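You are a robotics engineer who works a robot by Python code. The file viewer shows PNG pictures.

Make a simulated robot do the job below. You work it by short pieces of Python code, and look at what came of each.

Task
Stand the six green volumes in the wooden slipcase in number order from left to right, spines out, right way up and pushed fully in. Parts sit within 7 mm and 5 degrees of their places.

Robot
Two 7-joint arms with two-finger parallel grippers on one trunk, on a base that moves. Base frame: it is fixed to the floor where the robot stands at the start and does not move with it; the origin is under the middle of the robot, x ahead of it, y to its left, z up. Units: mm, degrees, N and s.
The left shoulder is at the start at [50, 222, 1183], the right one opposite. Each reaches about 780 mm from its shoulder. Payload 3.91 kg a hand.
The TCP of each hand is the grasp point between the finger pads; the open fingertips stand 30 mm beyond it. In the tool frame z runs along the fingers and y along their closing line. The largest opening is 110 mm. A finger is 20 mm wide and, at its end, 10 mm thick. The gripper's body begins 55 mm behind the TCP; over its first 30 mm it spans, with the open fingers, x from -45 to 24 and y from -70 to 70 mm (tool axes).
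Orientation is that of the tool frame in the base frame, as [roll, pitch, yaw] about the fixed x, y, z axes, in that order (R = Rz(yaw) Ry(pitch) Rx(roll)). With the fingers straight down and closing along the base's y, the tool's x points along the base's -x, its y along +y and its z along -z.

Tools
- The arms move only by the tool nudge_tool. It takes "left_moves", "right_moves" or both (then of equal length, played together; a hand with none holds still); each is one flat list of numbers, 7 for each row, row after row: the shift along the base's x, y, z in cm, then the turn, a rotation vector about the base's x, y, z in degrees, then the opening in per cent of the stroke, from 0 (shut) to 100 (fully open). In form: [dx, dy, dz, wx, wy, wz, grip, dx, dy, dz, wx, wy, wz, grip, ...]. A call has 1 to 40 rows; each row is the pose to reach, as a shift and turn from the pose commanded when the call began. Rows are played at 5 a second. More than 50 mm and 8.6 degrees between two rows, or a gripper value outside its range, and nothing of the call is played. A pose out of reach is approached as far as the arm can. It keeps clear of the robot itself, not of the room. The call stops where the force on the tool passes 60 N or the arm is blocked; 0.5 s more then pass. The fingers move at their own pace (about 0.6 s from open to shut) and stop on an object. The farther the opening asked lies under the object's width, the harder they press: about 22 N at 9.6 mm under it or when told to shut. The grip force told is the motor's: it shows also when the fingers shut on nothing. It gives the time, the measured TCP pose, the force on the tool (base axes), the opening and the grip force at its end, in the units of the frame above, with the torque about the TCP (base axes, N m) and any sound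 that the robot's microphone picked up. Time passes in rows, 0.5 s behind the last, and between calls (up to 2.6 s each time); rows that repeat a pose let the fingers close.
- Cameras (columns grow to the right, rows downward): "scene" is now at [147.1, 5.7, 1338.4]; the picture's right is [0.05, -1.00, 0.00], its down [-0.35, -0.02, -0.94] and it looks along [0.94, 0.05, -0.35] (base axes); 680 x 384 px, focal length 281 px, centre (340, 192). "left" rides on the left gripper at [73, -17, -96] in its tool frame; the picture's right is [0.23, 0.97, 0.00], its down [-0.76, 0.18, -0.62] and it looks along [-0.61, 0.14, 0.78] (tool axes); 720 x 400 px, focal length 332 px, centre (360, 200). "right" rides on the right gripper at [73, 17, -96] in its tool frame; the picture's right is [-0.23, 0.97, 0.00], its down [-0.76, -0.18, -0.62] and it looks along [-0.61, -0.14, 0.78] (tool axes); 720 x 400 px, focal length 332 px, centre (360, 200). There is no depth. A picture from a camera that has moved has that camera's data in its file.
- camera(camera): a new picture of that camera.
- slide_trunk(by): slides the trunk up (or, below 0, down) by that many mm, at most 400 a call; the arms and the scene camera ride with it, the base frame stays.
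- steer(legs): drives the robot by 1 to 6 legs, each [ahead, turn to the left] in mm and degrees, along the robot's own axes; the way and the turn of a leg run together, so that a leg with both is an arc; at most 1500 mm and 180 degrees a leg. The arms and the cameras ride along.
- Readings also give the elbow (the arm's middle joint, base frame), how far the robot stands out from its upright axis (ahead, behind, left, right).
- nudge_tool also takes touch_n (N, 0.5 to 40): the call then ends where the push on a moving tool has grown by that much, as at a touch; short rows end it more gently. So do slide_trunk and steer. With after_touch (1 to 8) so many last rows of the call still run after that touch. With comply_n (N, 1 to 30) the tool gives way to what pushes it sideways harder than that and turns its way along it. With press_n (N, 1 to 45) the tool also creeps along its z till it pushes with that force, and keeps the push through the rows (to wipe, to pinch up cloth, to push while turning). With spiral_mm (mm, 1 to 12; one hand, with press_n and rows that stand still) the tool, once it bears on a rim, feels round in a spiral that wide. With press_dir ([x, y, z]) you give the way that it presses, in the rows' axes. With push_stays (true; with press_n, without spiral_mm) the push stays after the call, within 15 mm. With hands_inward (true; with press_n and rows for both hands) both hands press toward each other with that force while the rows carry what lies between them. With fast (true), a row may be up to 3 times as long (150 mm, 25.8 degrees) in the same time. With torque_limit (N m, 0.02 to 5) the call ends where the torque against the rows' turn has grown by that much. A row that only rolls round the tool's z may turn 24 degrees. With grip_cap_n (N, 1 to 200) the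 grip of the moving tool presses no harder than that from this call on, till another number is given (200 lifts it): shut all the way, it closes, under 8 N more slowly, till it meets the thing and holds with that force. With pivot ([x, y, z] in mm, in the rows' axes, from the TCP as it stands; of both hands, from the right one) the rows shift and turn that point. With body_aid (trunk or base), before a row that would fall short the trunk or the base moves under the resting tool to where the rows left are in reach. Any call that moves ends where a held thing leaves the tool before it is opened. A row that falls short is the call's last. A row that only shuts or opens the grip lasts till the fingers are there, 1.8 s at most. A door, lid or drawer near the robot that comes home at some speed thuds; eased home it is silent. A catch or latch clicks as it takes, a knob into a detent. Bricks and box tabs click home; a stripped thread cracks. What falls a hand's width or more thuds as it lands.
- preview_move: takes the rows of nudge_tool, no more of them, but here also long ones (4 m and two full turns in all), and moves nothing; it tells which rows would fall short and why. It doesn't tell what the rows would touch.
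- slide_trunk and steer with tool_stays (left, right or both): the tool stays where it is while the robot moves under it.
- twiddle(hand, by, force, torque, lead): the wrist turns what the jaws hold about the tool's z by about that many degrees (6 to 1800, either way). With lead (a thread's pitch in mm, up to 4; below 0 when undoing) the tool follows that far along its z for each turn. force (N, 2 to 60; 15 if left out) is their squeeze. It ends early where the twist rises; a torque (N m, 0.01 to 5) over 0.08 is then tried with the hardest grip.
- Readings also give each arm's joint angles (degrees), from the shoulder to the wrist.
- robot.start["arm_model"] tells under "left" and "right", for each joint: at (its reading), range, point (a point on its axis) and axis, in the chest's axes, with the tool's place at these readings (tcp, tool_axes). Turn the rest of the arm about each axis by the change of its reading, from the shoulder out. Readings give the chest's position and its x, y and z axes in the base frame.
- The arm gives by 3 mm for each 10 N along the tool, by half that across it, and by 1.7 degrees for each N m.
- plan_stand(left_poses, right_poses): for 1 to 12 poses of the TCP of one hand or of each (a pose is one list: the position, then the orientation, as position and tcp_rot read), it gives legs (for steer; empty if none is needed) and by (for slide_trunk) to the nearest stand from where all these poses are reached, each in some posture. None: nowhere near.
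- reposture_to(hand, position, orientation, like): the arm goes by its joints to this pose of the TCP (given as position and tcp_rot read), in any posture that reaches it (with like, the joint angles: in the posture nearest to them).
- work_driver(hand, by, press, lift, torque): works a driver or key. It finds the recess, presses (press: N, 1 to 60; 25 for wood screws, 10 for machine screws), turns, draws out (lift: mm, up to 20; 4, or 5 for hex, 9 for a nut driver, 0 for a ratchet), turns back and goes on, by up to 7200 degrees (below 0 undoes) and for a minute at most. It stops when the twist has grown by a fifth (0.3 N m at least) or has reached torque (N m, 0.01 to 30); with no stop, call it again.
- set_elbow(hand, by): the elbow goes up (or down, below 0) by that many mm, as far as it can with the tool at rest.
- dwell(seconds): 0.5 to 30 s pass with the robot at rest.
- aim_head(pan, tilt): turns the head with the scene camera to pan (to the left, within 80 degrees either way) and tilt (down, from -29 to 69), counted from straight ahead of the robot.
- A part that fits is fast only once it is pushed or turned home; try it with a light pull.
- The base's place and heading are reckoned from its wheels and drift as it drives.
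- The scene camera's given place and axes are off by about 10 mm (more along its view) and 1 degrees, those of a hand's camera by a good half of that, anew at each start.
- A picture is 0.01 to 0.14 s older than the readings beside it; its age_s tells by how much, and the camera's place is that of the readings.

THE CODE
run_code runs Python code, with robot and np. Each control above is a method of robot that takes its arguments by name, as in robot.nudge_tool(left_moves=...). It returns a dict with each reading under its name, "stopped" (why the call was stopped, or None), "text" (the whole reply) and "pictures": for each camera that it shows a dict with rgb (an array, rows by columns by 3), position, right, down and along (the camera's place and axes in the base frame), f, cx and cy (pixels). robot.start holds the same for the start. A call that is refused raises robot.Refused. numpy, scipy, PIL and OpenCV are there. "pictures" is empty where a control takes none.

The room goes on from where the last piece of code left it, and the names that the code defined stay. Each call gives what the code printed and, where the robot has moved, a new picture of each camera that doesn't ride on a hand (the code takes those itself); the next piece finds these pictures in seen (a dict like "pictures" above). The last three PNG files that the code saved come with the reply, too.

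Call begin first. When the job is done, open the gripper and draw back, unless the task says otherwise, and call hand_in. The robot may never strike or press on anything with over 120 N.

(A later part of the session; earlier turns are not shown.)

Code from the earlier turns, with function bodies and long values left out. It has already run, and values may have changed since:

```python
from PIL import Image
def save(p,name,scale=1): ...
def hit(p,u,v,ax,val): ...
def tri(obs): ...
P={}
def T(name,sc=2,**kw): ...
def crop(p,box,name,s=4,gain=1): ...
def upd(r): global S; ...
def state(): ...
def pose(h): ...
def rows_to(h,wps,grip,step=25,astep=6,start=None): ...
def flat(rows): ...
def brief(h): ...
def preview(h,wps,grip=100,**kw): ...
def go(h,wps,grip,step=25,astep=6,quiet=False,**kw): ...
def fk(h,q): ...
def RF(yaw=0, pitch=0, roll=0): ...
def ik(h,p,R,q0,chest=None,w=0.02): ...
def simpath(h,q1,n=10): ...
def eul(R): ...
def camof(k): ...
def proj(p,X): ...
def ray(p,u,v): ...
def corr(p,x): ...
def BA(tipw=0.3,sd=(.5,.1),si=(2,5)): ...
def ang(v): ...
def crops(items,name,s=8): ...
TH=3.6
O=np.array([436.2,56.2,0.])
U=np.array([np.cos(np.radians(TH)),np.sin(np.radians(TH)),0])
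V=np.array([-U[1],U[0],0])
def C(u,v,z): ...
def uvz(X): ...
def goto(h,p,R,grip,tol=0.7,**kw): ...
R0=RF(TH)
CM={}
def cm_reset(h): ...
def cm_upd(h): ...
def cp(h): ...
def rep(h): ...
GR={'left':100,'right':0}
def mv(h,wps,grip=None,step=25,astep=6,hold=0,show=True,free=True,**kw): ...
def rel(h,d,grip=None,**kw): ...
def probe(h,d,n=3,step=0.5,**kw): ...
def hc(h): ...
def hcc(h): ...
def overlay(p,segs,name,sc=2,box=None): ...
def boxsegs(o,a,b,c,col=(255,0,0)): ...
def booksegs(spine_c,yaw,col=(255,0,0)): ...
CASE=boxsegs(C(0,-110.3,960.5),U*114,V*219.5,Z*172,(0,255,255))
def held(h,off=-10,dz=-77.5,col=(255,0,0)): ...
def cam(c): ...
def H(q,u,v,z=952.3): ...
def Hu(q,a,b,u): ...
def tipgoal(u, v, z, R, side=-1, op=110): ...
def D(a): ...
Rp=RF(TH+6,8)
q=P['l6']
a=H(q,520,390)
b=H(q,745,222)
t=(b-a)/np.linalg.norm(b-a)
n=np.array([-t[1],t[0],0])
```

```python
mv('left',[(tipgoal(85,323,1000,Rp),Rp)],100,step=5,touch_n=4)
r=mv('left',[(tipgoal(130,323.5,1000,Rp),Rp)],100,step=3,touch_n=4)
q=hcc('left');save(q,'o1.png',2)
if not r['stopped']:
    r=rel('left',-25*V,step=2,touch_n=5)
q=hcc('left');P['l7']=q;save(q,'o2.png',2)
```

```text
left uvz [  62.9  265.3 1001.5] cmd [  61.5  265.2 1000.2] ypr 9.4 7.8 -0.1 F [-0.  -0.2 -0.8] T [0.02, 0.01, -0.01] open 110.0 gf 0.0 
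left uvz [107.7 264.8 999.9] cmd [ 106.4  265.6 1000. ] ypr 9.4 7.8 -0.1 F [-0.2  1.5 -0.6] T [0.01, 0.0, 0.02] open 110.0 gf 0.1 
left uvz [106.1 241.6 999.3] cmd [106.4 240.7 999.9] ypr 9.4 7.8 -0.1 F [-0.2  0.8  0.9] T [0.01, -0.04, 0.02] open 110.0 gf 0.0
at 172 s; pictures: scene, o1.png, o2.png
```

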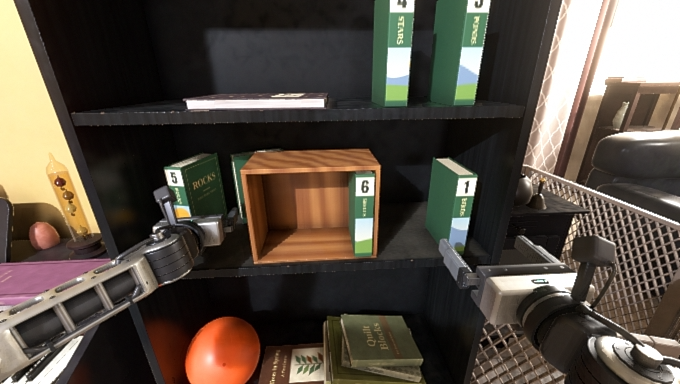

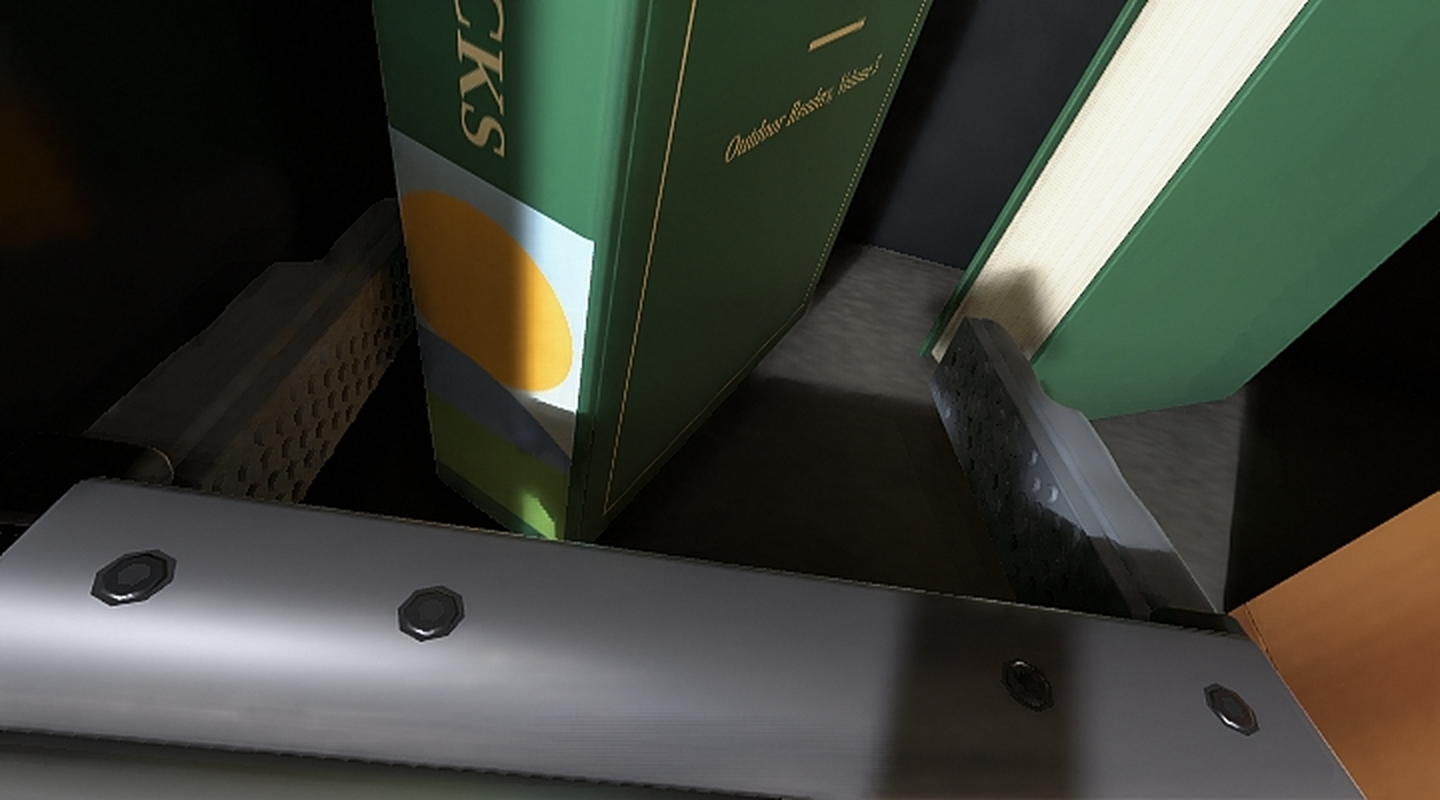

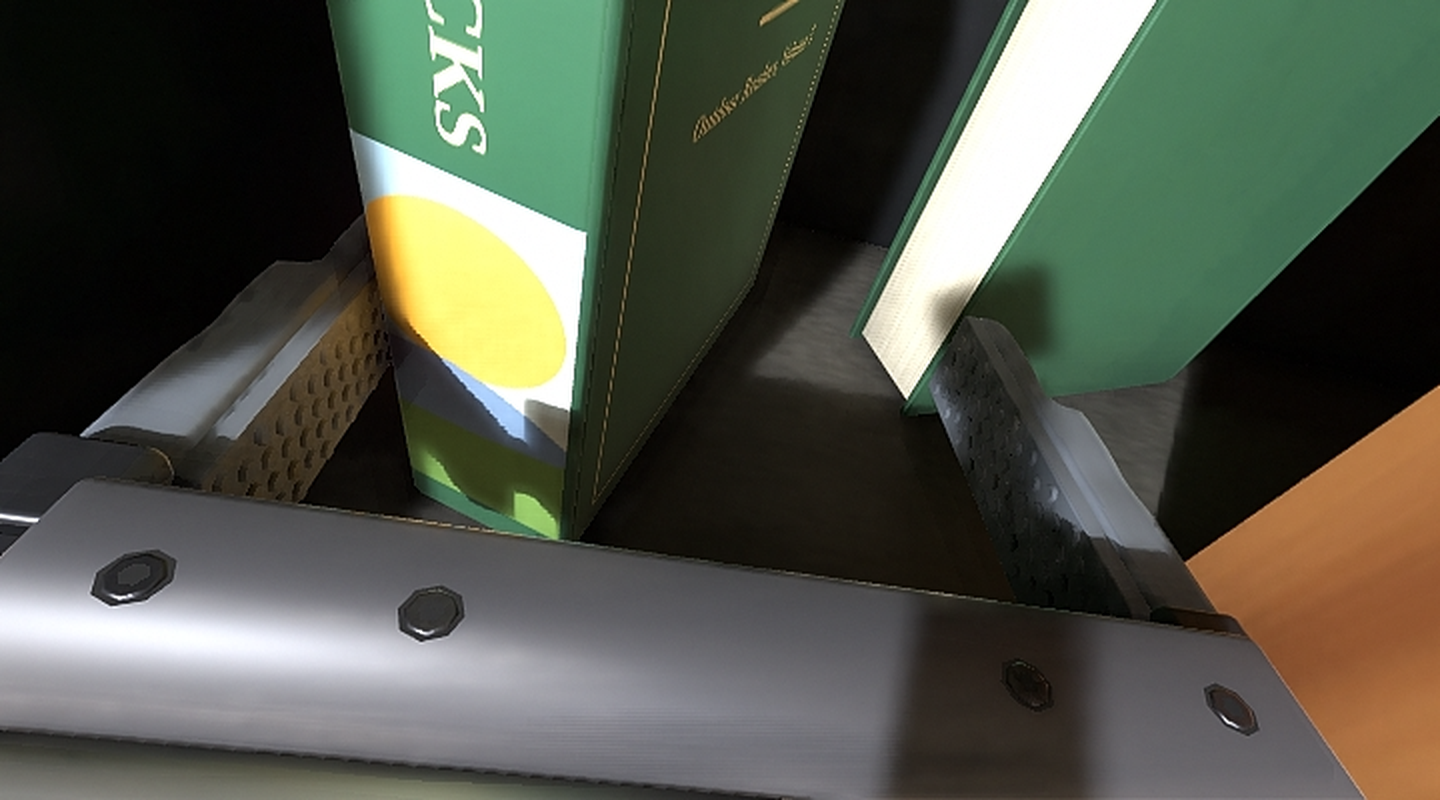

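```python
def mvg(h,p,R,g1,n,hold=2,free=True,**kw):
    p0,Rr=cp(h);g0=GR[h];rv=(R*Rr.inv()).as_rotvec();rows=[]
    for i in range(1,n+1):
        f=i/n;rows.append(list((p-p0)*f/10)+list(np.degrees(rv*f))+[g0+(g1-g0)*f])
    rows+=[rows[-1]]*hold
    r=upd(robot.nudge_tool(**{h+'_moves':flat(rows)},**kw));GR[h]=g1
    if r['stopped']: print(r['stopped']);cm_reset(h)
    else:
        CM[h]['p']=np.array(p,float);CM[h]['R']=R
        if free: cm_upd(h)
    rep(h);return r
q=P['l7'];print(H(q,413,487),H(q,757,283))
mvg('left',C(104,254,1000),RF(TH,8),38,16)
q=hcc('left');save(q,'o1.png',2)
rel('left',[0,0,0],60,hold=3)
mv('left',[(C(45,254,1030),RF(TH,0))],60,step=8,hold=2)
q=hcc('left');P['l8']=q;save(q,'o2.png',2)
```

```text
[103.7 296.4 952.3] [212.2 227.8 952.3]
left uvz [ 103.3  253.5 1001.2] cmd [ 103.9  253.9 1000.2] ypr 3.9 8.3 0.0 F [-0.3 -1.   0.2] T [0.01, 0.01, -0.01] open 41.8 gf 0.1 
left uvz [ 106.   254.6 1001.9] cmd [ 104.2  254.  1000.4] ypr 4.0 8.3 0.0 F [-0.8  0.1 -0.1] T [0.03, -0.04, 0.04] open 65.8 gf 0.1 
left uvz [  45.8  254.7 1031.3] cmd [  45.1  254.1 1030.2] ypr 3.6 0.2 0.3 F [ 0.8 -0.5  0.1] T [-0.01, 0.01, 0.0] open 65.8 gf 0.0
at 179 s; pictures: scene, o1.png, o2.png
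```

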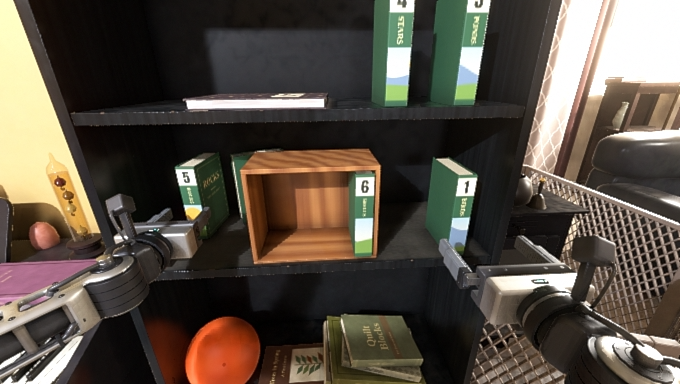

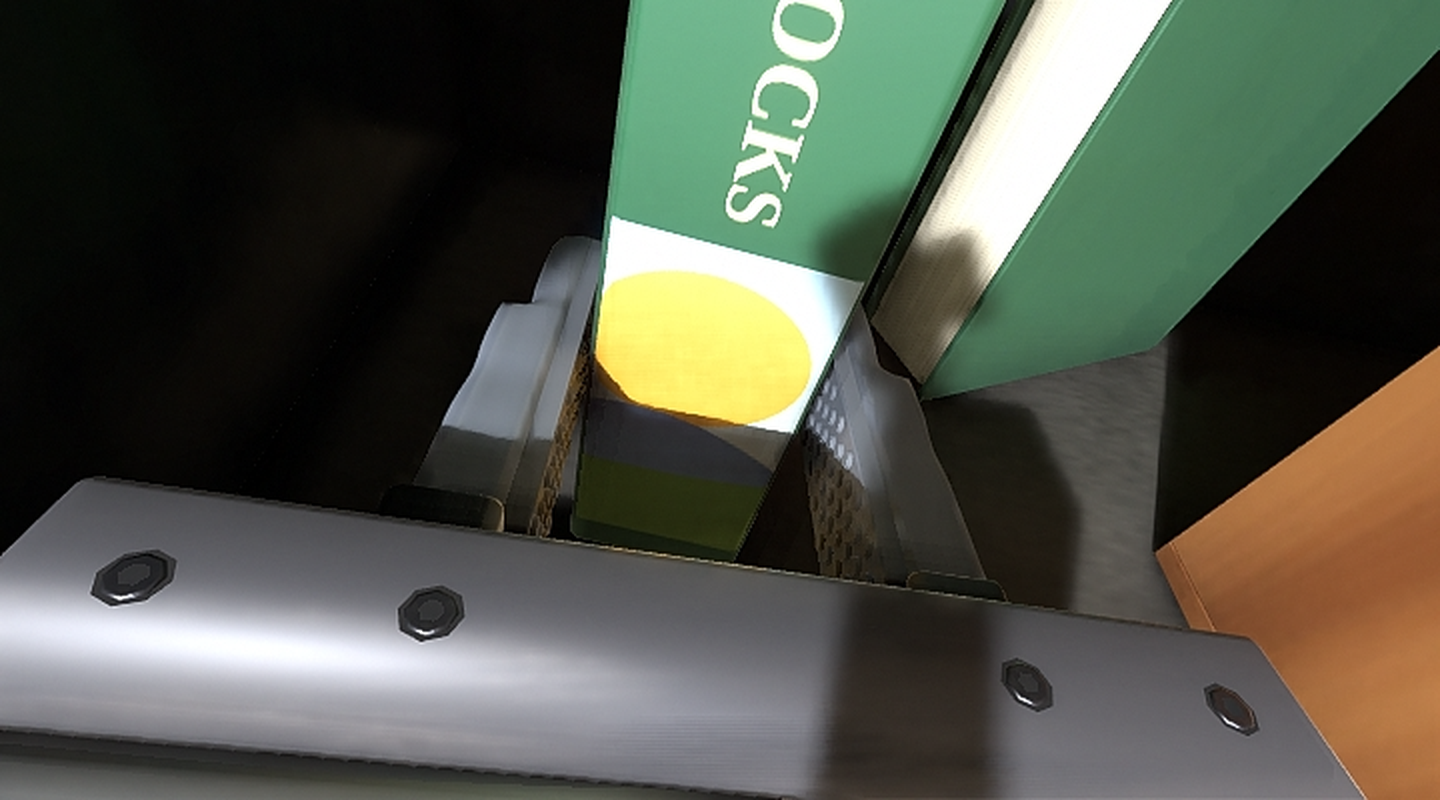

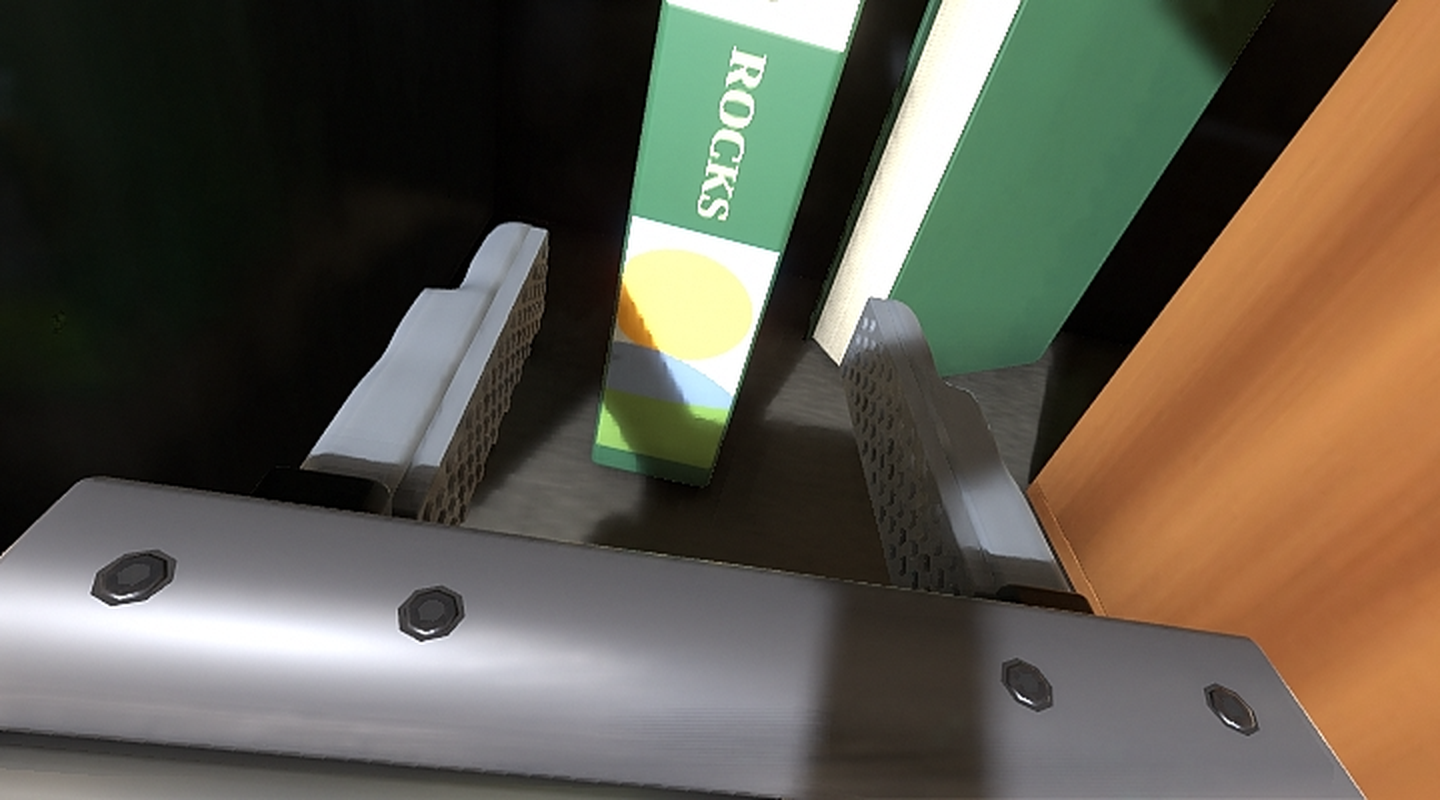

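```python
q=P['l8'];a=H(q,591,462);b=H(q,708,488);print(a,b,np.linalg.norm(a-b),ang(a-b)-90)
c=(a+b)/2
Rg=RF(TH-4)
mv('left',[(C(c[0]+10,c[1]-0.7,1030),Rg)],50,step=8,hold=1)
mvg('left',cp('left')[0],Rg,30,7,free=False)
rel('left',[0,0,0],0,hold=3,free=False)
q=hcc('left');save(q,'o1.png',2)
rel('left',[0,0,11],0,step=3,hold=2)
q=hcc('left');overlay(q,held('left'),'o2.png')
```

```text
[100.4 274.2 952.3] [ 97.2 237.5 952.3] 36.76926038842237 -4.914832140405508
left uvz [ 107.3  256.4 1030.2] cmd [ 108.6  255.3 1030. ] ypr -0.0 0.2 0.3 F [ 0.2  0.1 -0.4] T [-0.02, 0.0, 0.0] open 54.8 gf 0.1 
left uvz [ 109.2  254.5 1029.9] cmd [ 108.6  255.3 1030. ] ypr -0.2 0.3 0.2 F [ 0.2 -0.3 -0.3] T [0.0, 0.01, -0.01] open 37.7 gf 10.8 
left uvz [ 109.1  255.  1029.9] cmd [ 108.6  255.3 1030. ] ypr -0.0 0.3 0.3 F [ 0.3 -0.4 -2. ] T [0.03, 0.22, -0.01] open 37.7 gf 22.1 
left uvz [ 110.1  256.7 1040.5] cmd [ 108.8  255.5 1041. ] ypr -0.3 0.2 0.2 F [ 0.5  0.7 -3.7] T [0.02, 0.25, 0.0] open 37.7 gf 21.5
at 187 s; pictures: scene, o1.png, o2.png
```

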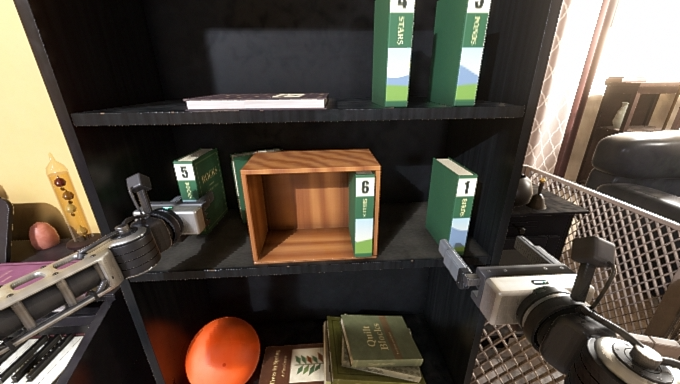

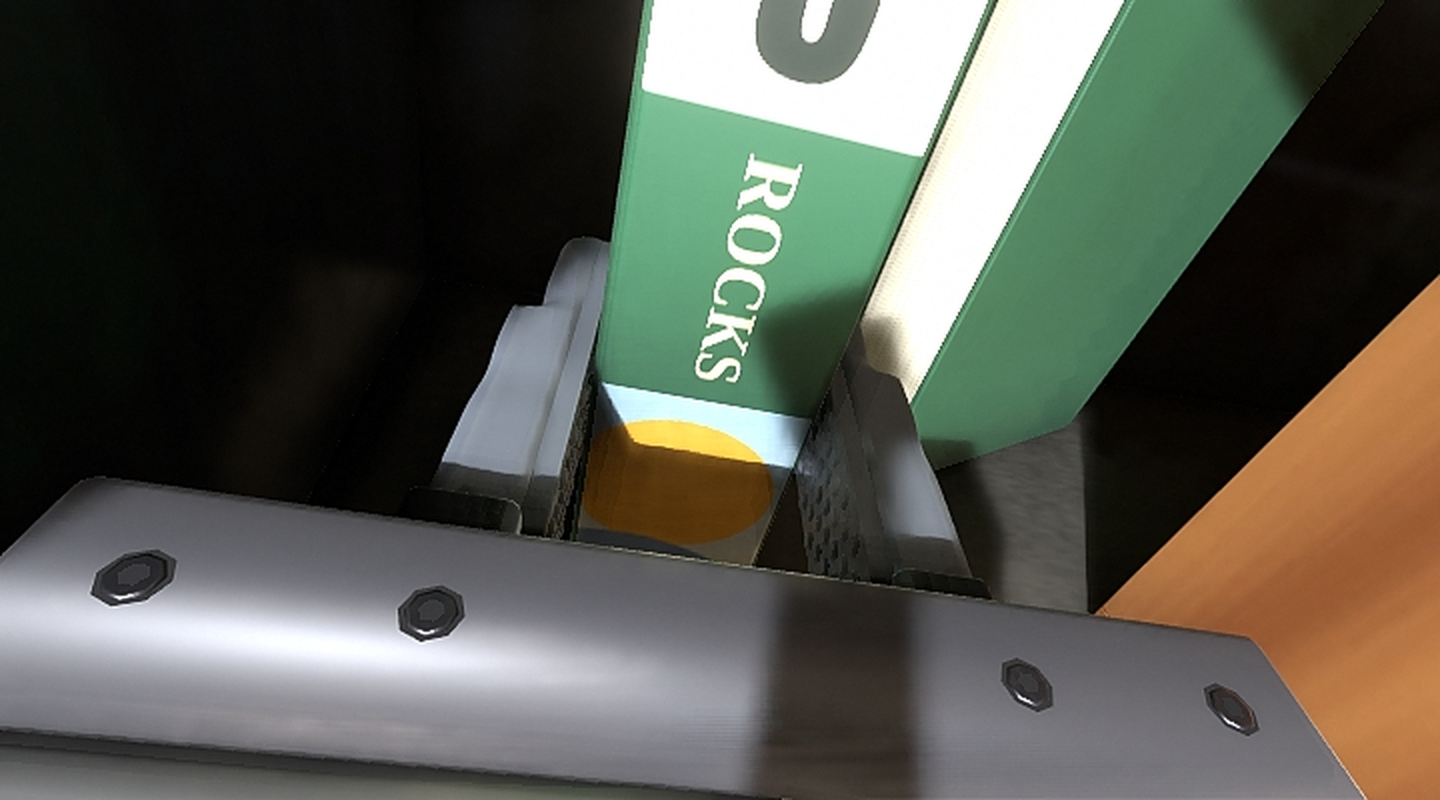

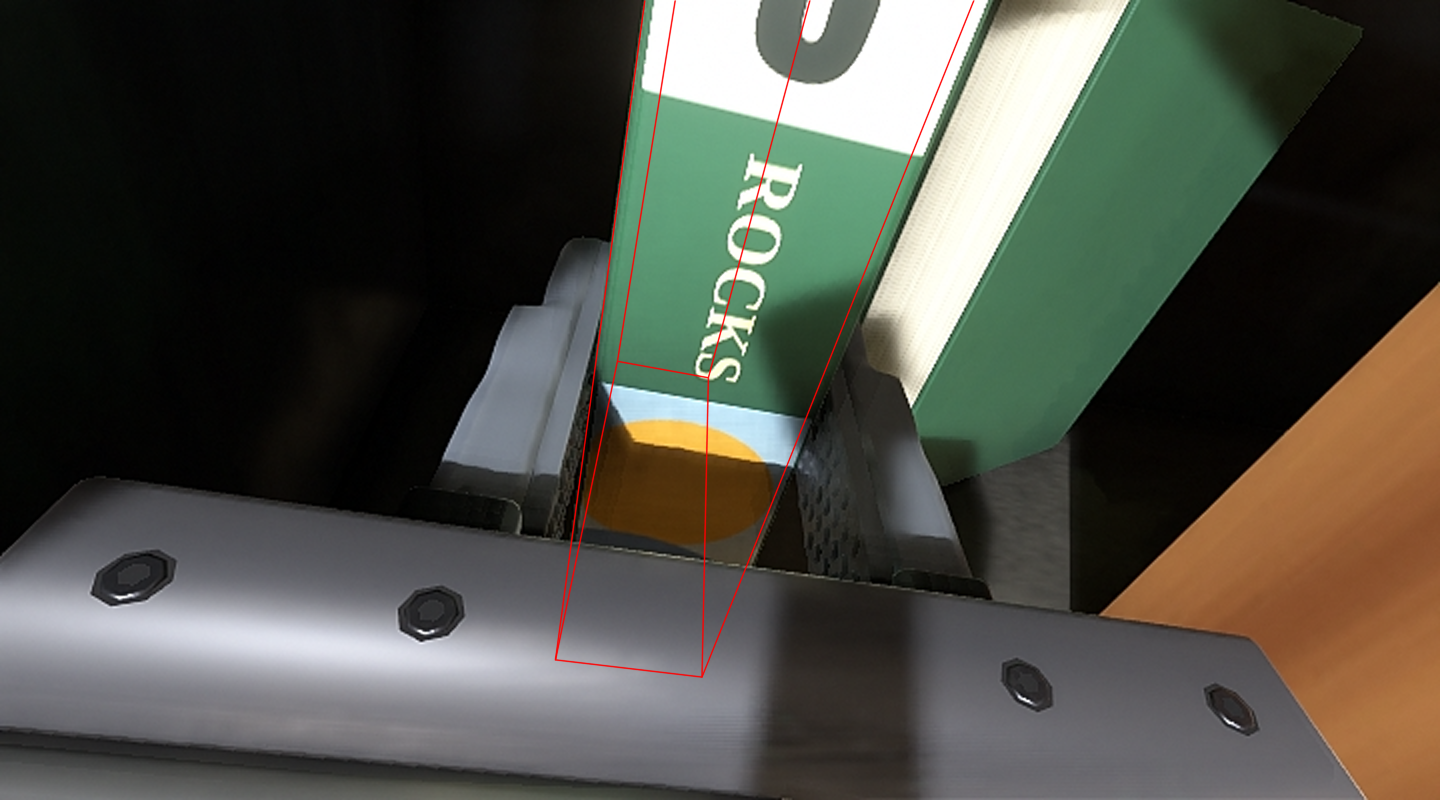

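```python
mv('left',[(C(-20,250,1041),R0),(C(-140,245,1041),R0)],step=15)
preview('left',[(C(-140,-50,1041),R0),(C(-40,-55,1041),R0)],0)
mv('right',[(C(-110,-270,1070),RF(TH+50,-15))],100)
mv('left',[(C(-140,-50,1041),R0)],step=15)
mv('left',[(C(-124,-50,1041),R0)],step=8,hold=2)
brief('left')
BT=37.7
q=hcc('right');P['r7']=q;overlay(q,held('left')+CASE,'o1.png')
q=hcc('left');overlay(q,held('left')+CASE,'o2.png')
```

```text
left uvz [-140.6  244.7 1040.4] cmd [-140.1  245.  1040.9] ypr 3.4 0.3 0.2 F [ 1.2  0.  -5.5] T [0.0, 0.22, 0.01] open 37.7 gf 21.8 
every row is in reach
right uvz [-108.9 -270.  1070.8] cmd [-109.7 -270.  1070.1] ypr 53.6 -15.0 -0.1 F [ 0.1  0.1 -0.3] T [-0.02, -0.01, 0.0] open 110.0 gf 0.1 
left uvz [-139.9  -51.5 1041.8] cmd [-140.   -50.2 1041.1] ypr 3.5 -0.3 0.1 F [-1.1 -0.5 -5.7] T [-0.01, 0.27, -0.04] open 37.7 gf 22.4 
left uvz [-125.6  -49.6 1041.6] cmd [-124.2  -49.9 1041.1] ypr 3.4 -0.3 0.1 F [ 1.3  0.  -5.1] T [-0.05, 0.28, 0.0] open 37.7 gf 21.8 
left pos [314.0, -1.2, 1041.6] rot [29.1, -89.7, 154.3] F [1.3, 0.1, -5.1] T [-0.05, 0.28, 0.0] open 37.7 gf 21.8 
   q [53.2, 11.2, -74.9, 116.6, -34.2, -97.6, -110.5] elb [130.1, 262.4, 951.2] chest [-158.6, -0.9, 1123.6] stopped None
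at 199 s; pictures: scene, o1.png, o2.png
```

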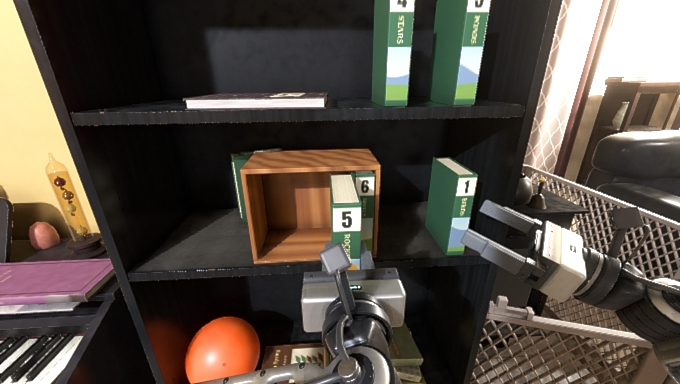

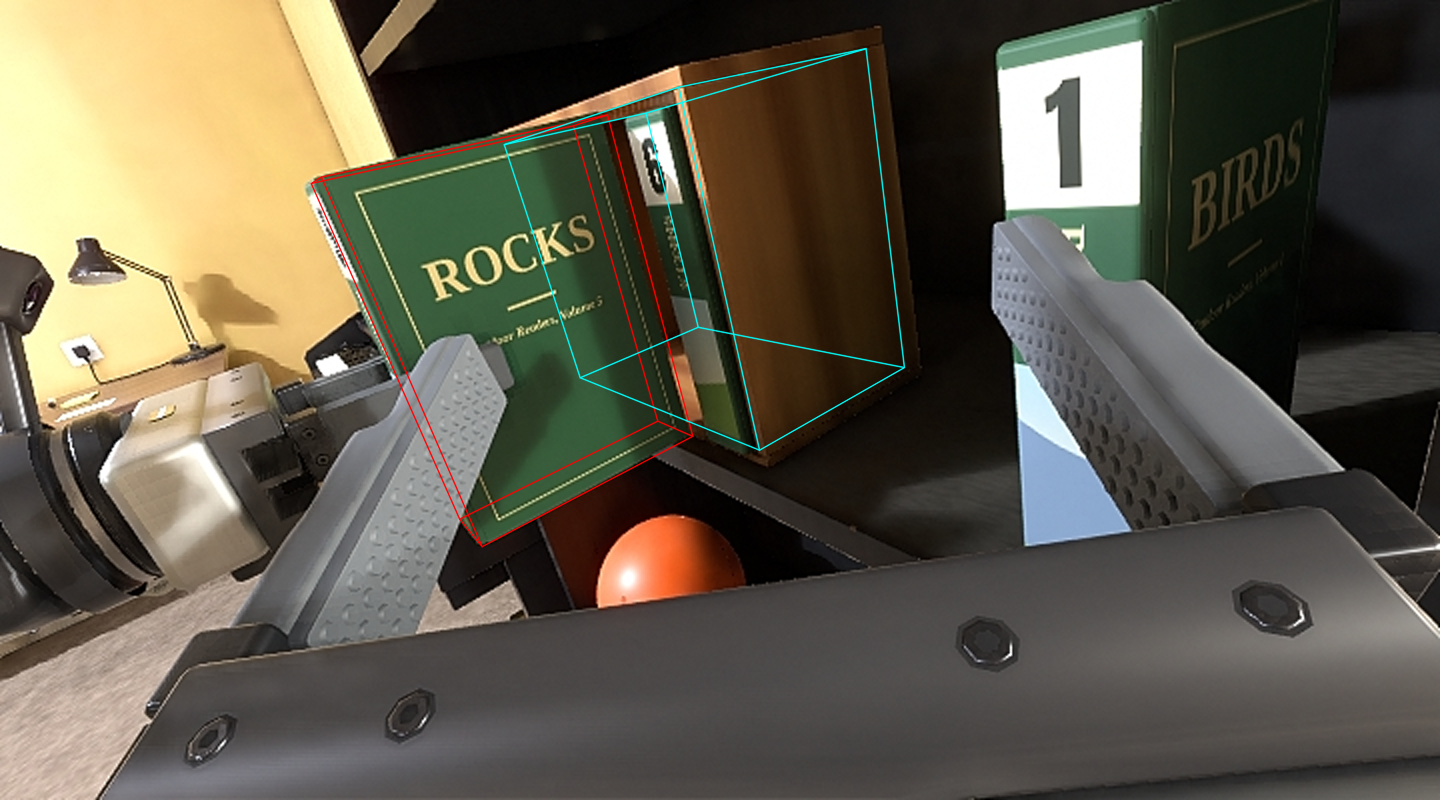

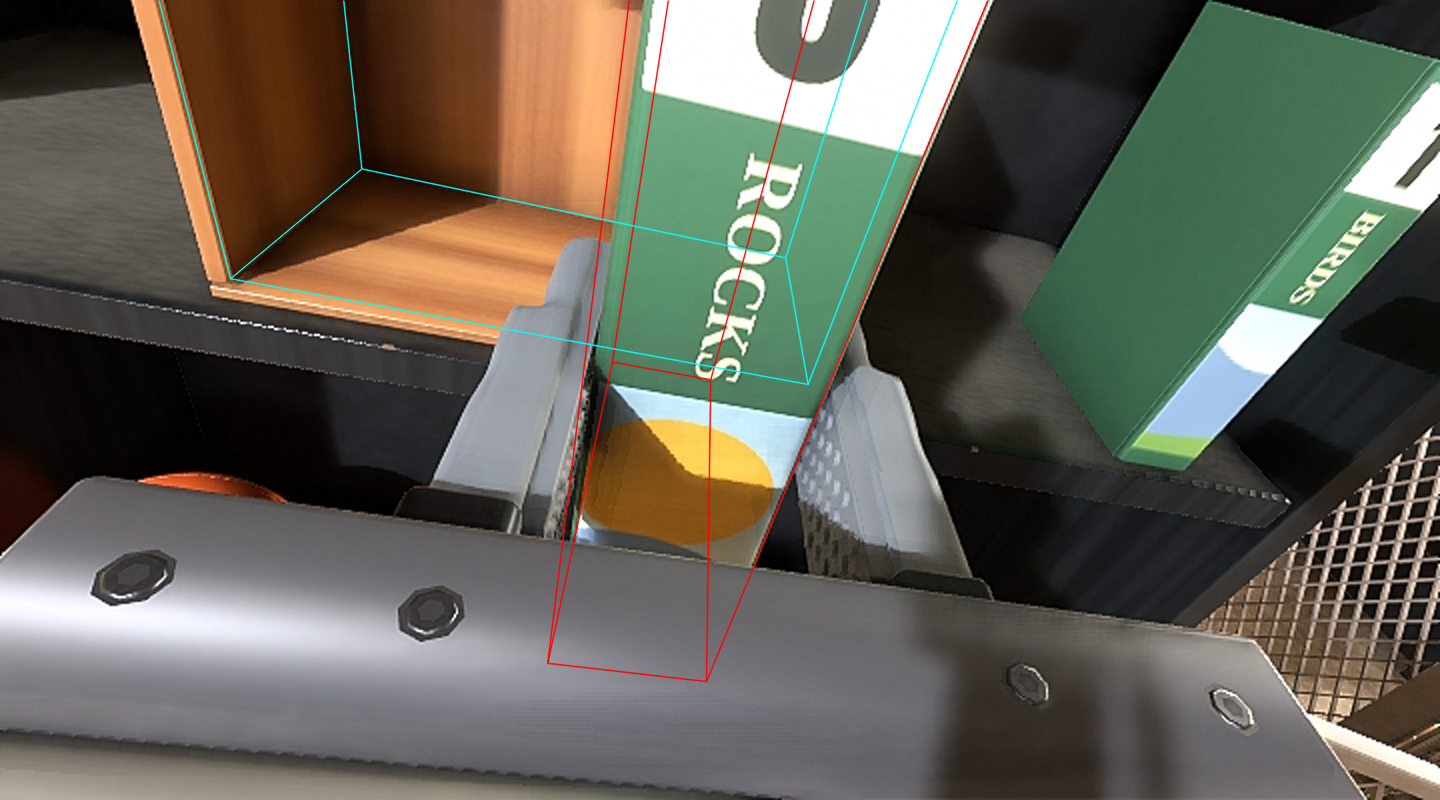

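```python
def insert(h,v,z=1041,ustop=-41,u1=-95):
    r=mv(h,[(C(u1,v,z),R0)],step=1.5,touch_n=4)
    if not r['stopped']: r=mv(h,[(C(ustop,v,z),R0)],step=3,touch_n=4)
    return not r['stopped']
if insert('left',-50):
    probe('left',-14*V,n=5)
    q=hcc('right');overlay(q,held('left')+CASE,'o1.png')
    q=hcc('left');overlay(q,held('left')+CASE,'o2.png')
```

```text
left uvz [ -94.5  -49.  1040.1] cmd [ -94.9  -49.9 1040.9] ypr 3.3 -0.3 0.2 F [-1.2  0.5 -4.6] T [0.0, 0.25, 0.0] open 37.7 gf 21.8 
left uvz [ -41.1  -50.4 1040.9] cmd [ -41.   -50.1 1041. ] ypr 3.4 0.2 0.1 F [ 0.   0.3 -5.3] T [-0.01, 0.28, -0.03] open 37.7 gf 21.6 
left uvz [ -41.1  -58.3 1040.9] cmd [ -41.   -58.3 1041. ] ypr 4.2 0.2 0.0 F [-0.9  2.4 -5.2] T [-0.06, 0.34, 0.23] open 37.7 gf 21.2 STOP
  >> ["stopped in row 26 (left hand): the force on the tool changed by as much as was asked; the commanded pose now lies on the row's line, as far along as the tool got"]
at 212 s; pictures: scene, o1.png, o2.png
```

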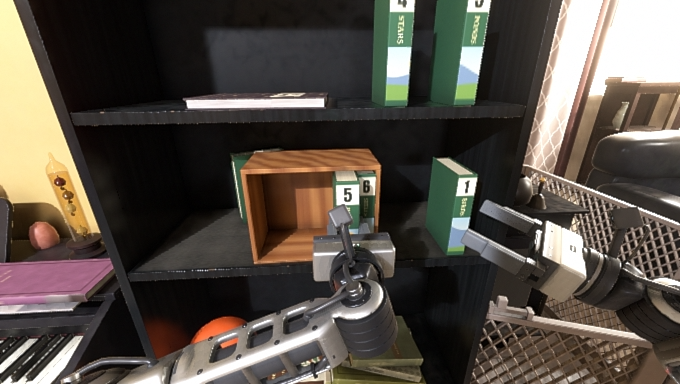

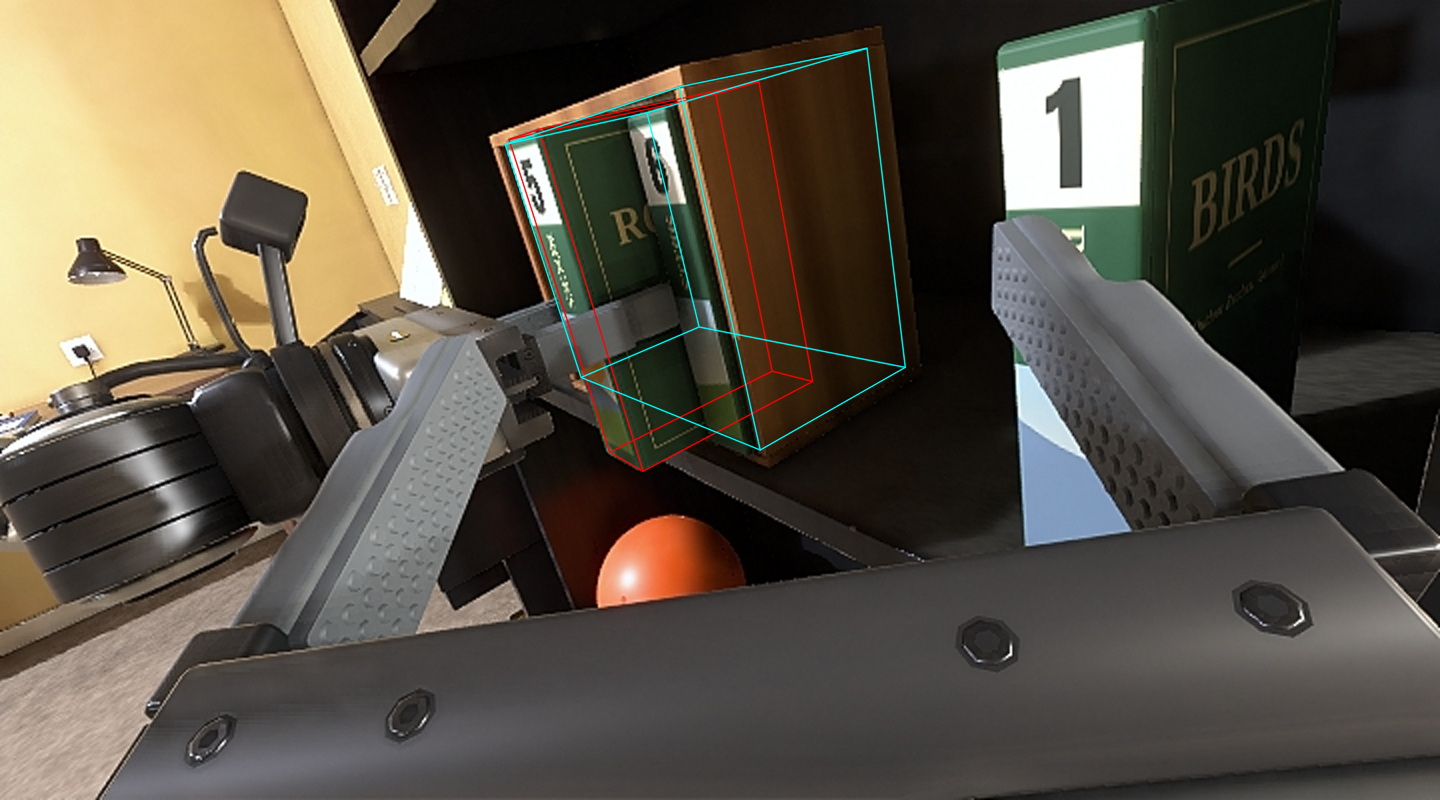

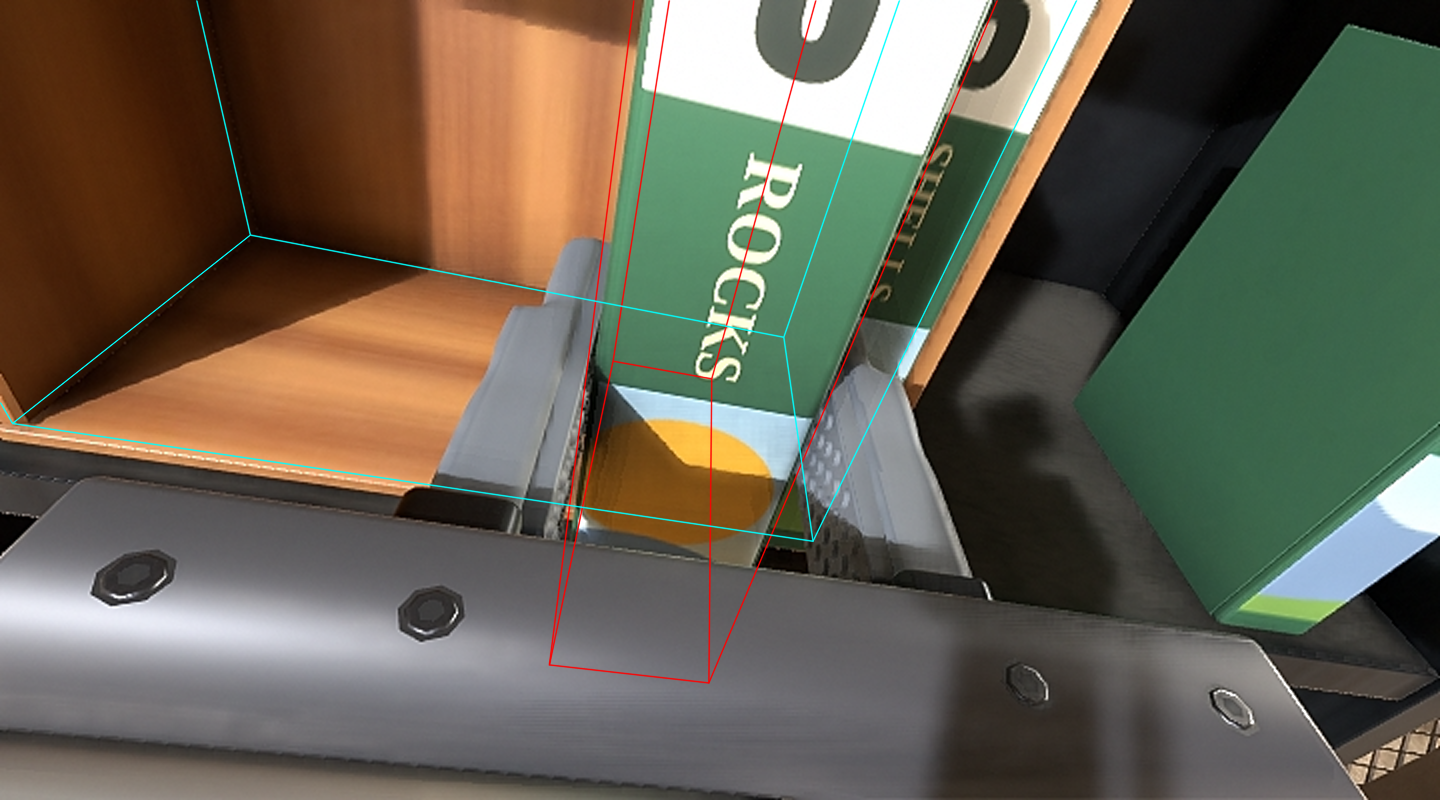

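```python
def setdown(h,t):
    probe(h,[0,0,-8],n=3,step=0.4)
    rel(h,[0,0,-0.7],hold=1,free=False)
    rel(h,[0,0,0],(t+12)/1.1,hold=4)
def pushin(h,v,drift=0,ufirst=-48):
    rel(h,-54*U,step=10,show=False)
    p=uvz(cp(h)[0])
    mv(h,[(C(p[0],v,1015),R0)],0,hold=4)
    r=mv(h,[(C(ufirst,v+drift,1015),R0)],0,step=3,touch_n=8)
    if not r['stopped']: r=mv(h,[(C(-25,v+drift,1015),R0)],0,step=0.8,touch_n=7,free=False)
    rel(h,-30*U,step=10,show=False)
setdown('left',37.7)
q=hcc('right');overlay(q,CASE,'o1.png')
pushin('left',-56,-1.5)
mv('left',[(C(-120,-20,1050),RF(TH,-12))],100,hold=3)
q=hcc('left');P['l9']=q;overlay(q,CASE,'o2.png')
```

```text
left uvz [ -39.6  -59.  1036.1] cmd [ -41.   -58.3 1036.1] ypr 4.3 0.1 0.0 F [ 0.3  2.5 -2.6] T [0.01, 0.18, 0.25] open 37.7 gf 21.6 STOP
  >> ["stopped in row 10 (left hand): the force on the tool changed by as much as was asked; the commanded pose now lies on the row's line, as far along as the tool got"]
left uvz [ -39.8  -59.1 1035.9] cmd [ -41.   -58.3 1035.4] ypr 4.0 -0.1 0.0 F [ 1.2  2.7 -1.9] T [0.07, 0.12, 0.2] open 37.7 gf 21.7 
left uvz [ -40.8  -60.3 1036.7] cmd [ -41.   -59.6 1036.3] ypr 3.6 -0.0 0.0 F [-0.5  0.6  0.1] T [-0.03, 0.0, -0.02] open 49.7 gf 0.1 
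left uvz [ -96.5  -55.6 1016.9] cmd [ -95.2  -55.9 1015.6] ypr 3.9 -0.2 0.1 F [-0.9  0.1 -0.1] T [-0.03, 0.01, -0.04] open 0.0 gf 17.0 
left uvz [ -48.9  -57.3 1015.7] cmd [ -48.1  -57.5 1015.2] ypr 3.5 -0.2 0.1 F [-2.5 -0.4  1.5] T [0.01, -0.05, 0.01] open 0.0 gf 17.1 
left uvz [ -37.1  -59.5 1014.9] cmd [ -37.1  -57.5 1015.1] ypr 3.7 -0.1 0.0 F [-1.2  0.6 -0.3] T [0.06, -0.04, 0.0] open 0.0 gf 17.4 STOP
  >> ["stopped in row 19 (left hand): the force on the tool changed by as much as was asked; the commanded pose now lies on the row's line, as far along as the tool got"]
left uvz [-120.8  -19.6 1047. ] cmd [-120.3  -19.9 1049.4] ypr 3.5 -11.9 0.1 F [-0.1 -0.8 -0.3] T [0.01, -0.04, -0.02] open 110.0 gf 0.1
at 231 s; pictures: scene, o1.png, o2.png
```

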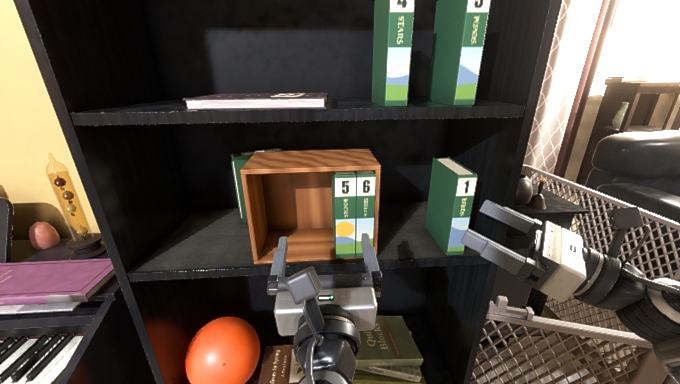

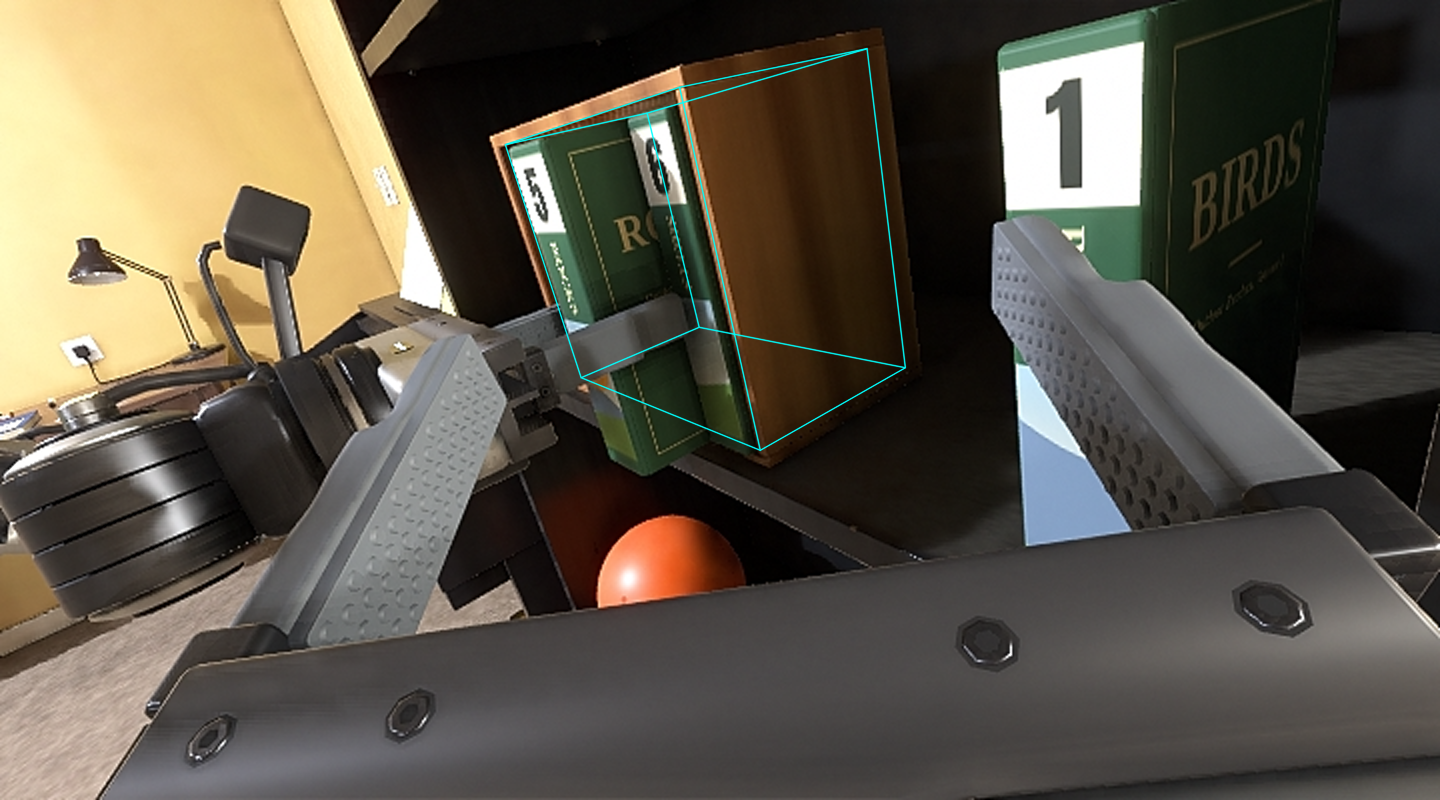

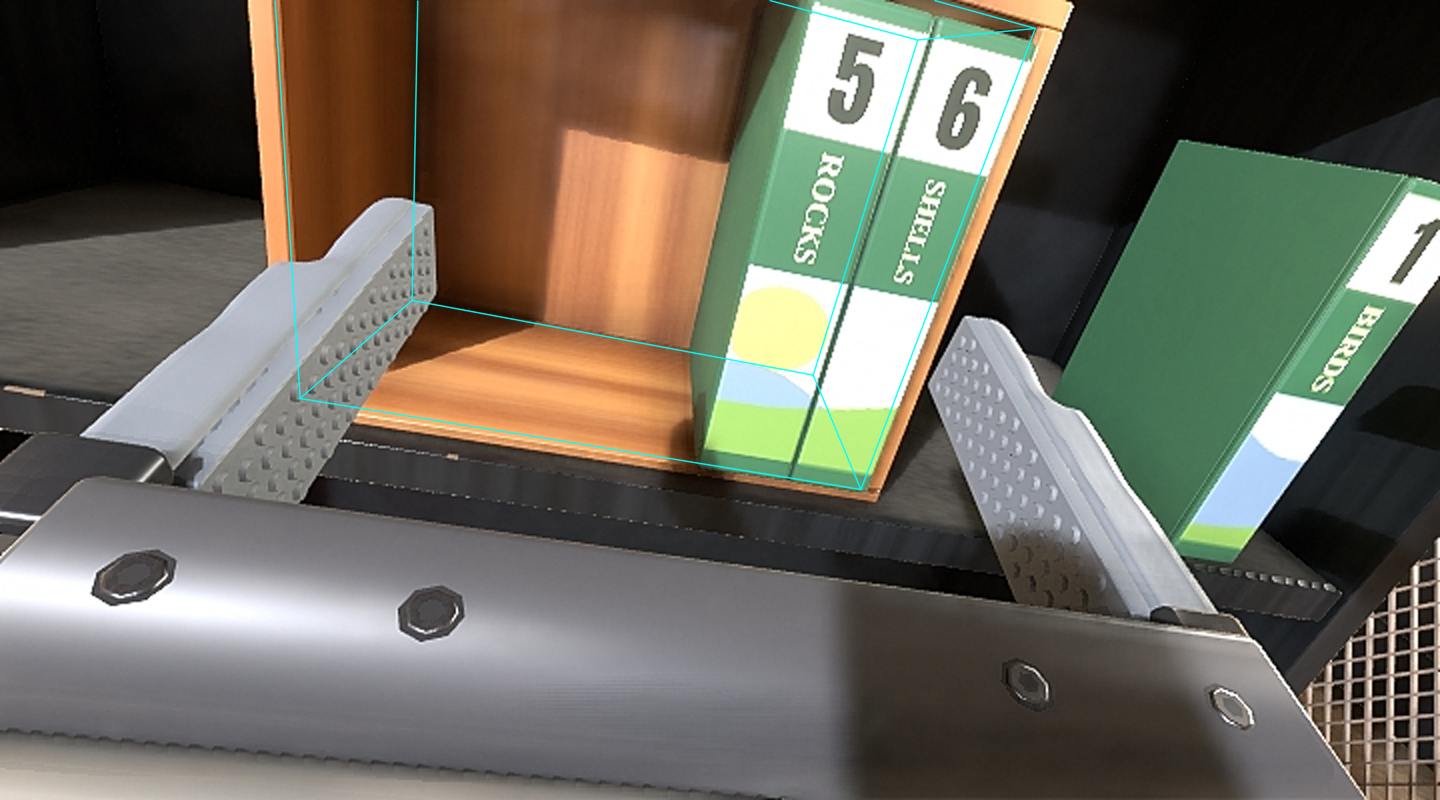

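```python
q=P['l9'];print('b5 left',Hu(q,703,476,-8),H(q,691,380,960.3))
mv('left',[(C(-125,270,1050),R0)],100)
mv('right',[(C(-135,-250,1060),R0)],100)
preview('right',[(C(-135,-200,1315),R0),(C(-135,-146,1315),R0),(C(10,-146,1315),R0)])
```

```text
b5 left [ -8. -43. 960.] [ 78.2 -39.  960.3]
left uvz [-124.5  267.7 1049.5] cmd [-124.9  269.6 1049.9] ypr 3.3 0.0 -0.0 F [-0.  -0.1  0. ] T [0.01, 0.0, 0.06] open 110.0 gf 0.0 
right uvz [-135.  -250.4 1059.9] cmd [-135.  -250.1 1060. ] ypr 3.5 0.1 -0.2 F [-0.4 -0.1 -0.3] T [0.03, 0.0, 0.0] open 110.0 gf 0.0 
every row is in reach
at 236 s; pictures: scene
```

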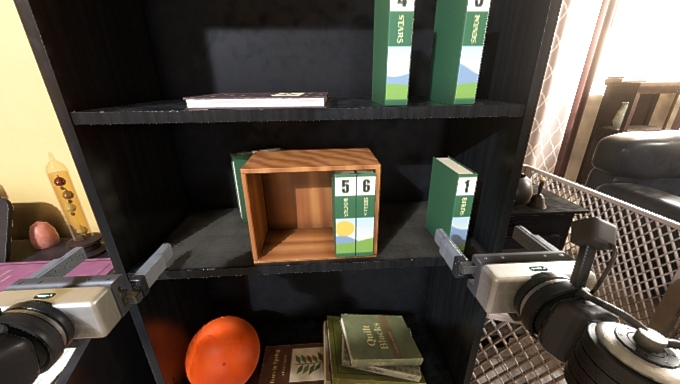

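```python
robot.aim_head(pan=0,tilt=10)
mv('right',[(C(-125,-240,1315),R0)],55,hold=2)
P['u1']=hcc('right');save(P['u1'],'o1.png',2)
mv('right',[(C(-50,-144,1315),R0)],55,hold=2)
P['u2']=hcc('right');save(P['u2'],'o2.png',2)
brief('right')
```

```text
right uvz [-121.9 -240.7 1317.5] cmd [-124.4 -240.1 1315.4] ypr 3.6 0.2 -0.3 F [0.6 1.4 0. ] T [0.01, 0.0, 0.0] open 60.5 gf 0.0 
right uvz [ -50.6 -145.  1318.4] cmd [ -50.1 -144.1 1315.5] ypr 3.4 0.1 -0.3 F [ 0.6 -0.5  0.8] T [-0.01, -0.01, 0.03] open 60.5 gf 0.0 
right pos [394.8, -91.7, 1318.4] rot [-107.3, -89.7, -69.3] F [0.6, -0.5, 0.8] T [-0.01, -0.01, 0.03] open 60.5 gf 0.0 
   q [96.1, 26.9, -58.7, 105.0, 20.9, -82.0, -121.0] elb [159.7, -341.7, 1164.1] chest [-159.3, 0.6, 1125.4] stopped None
at 241 s; pictures: scene, o1.png, o2.png
```

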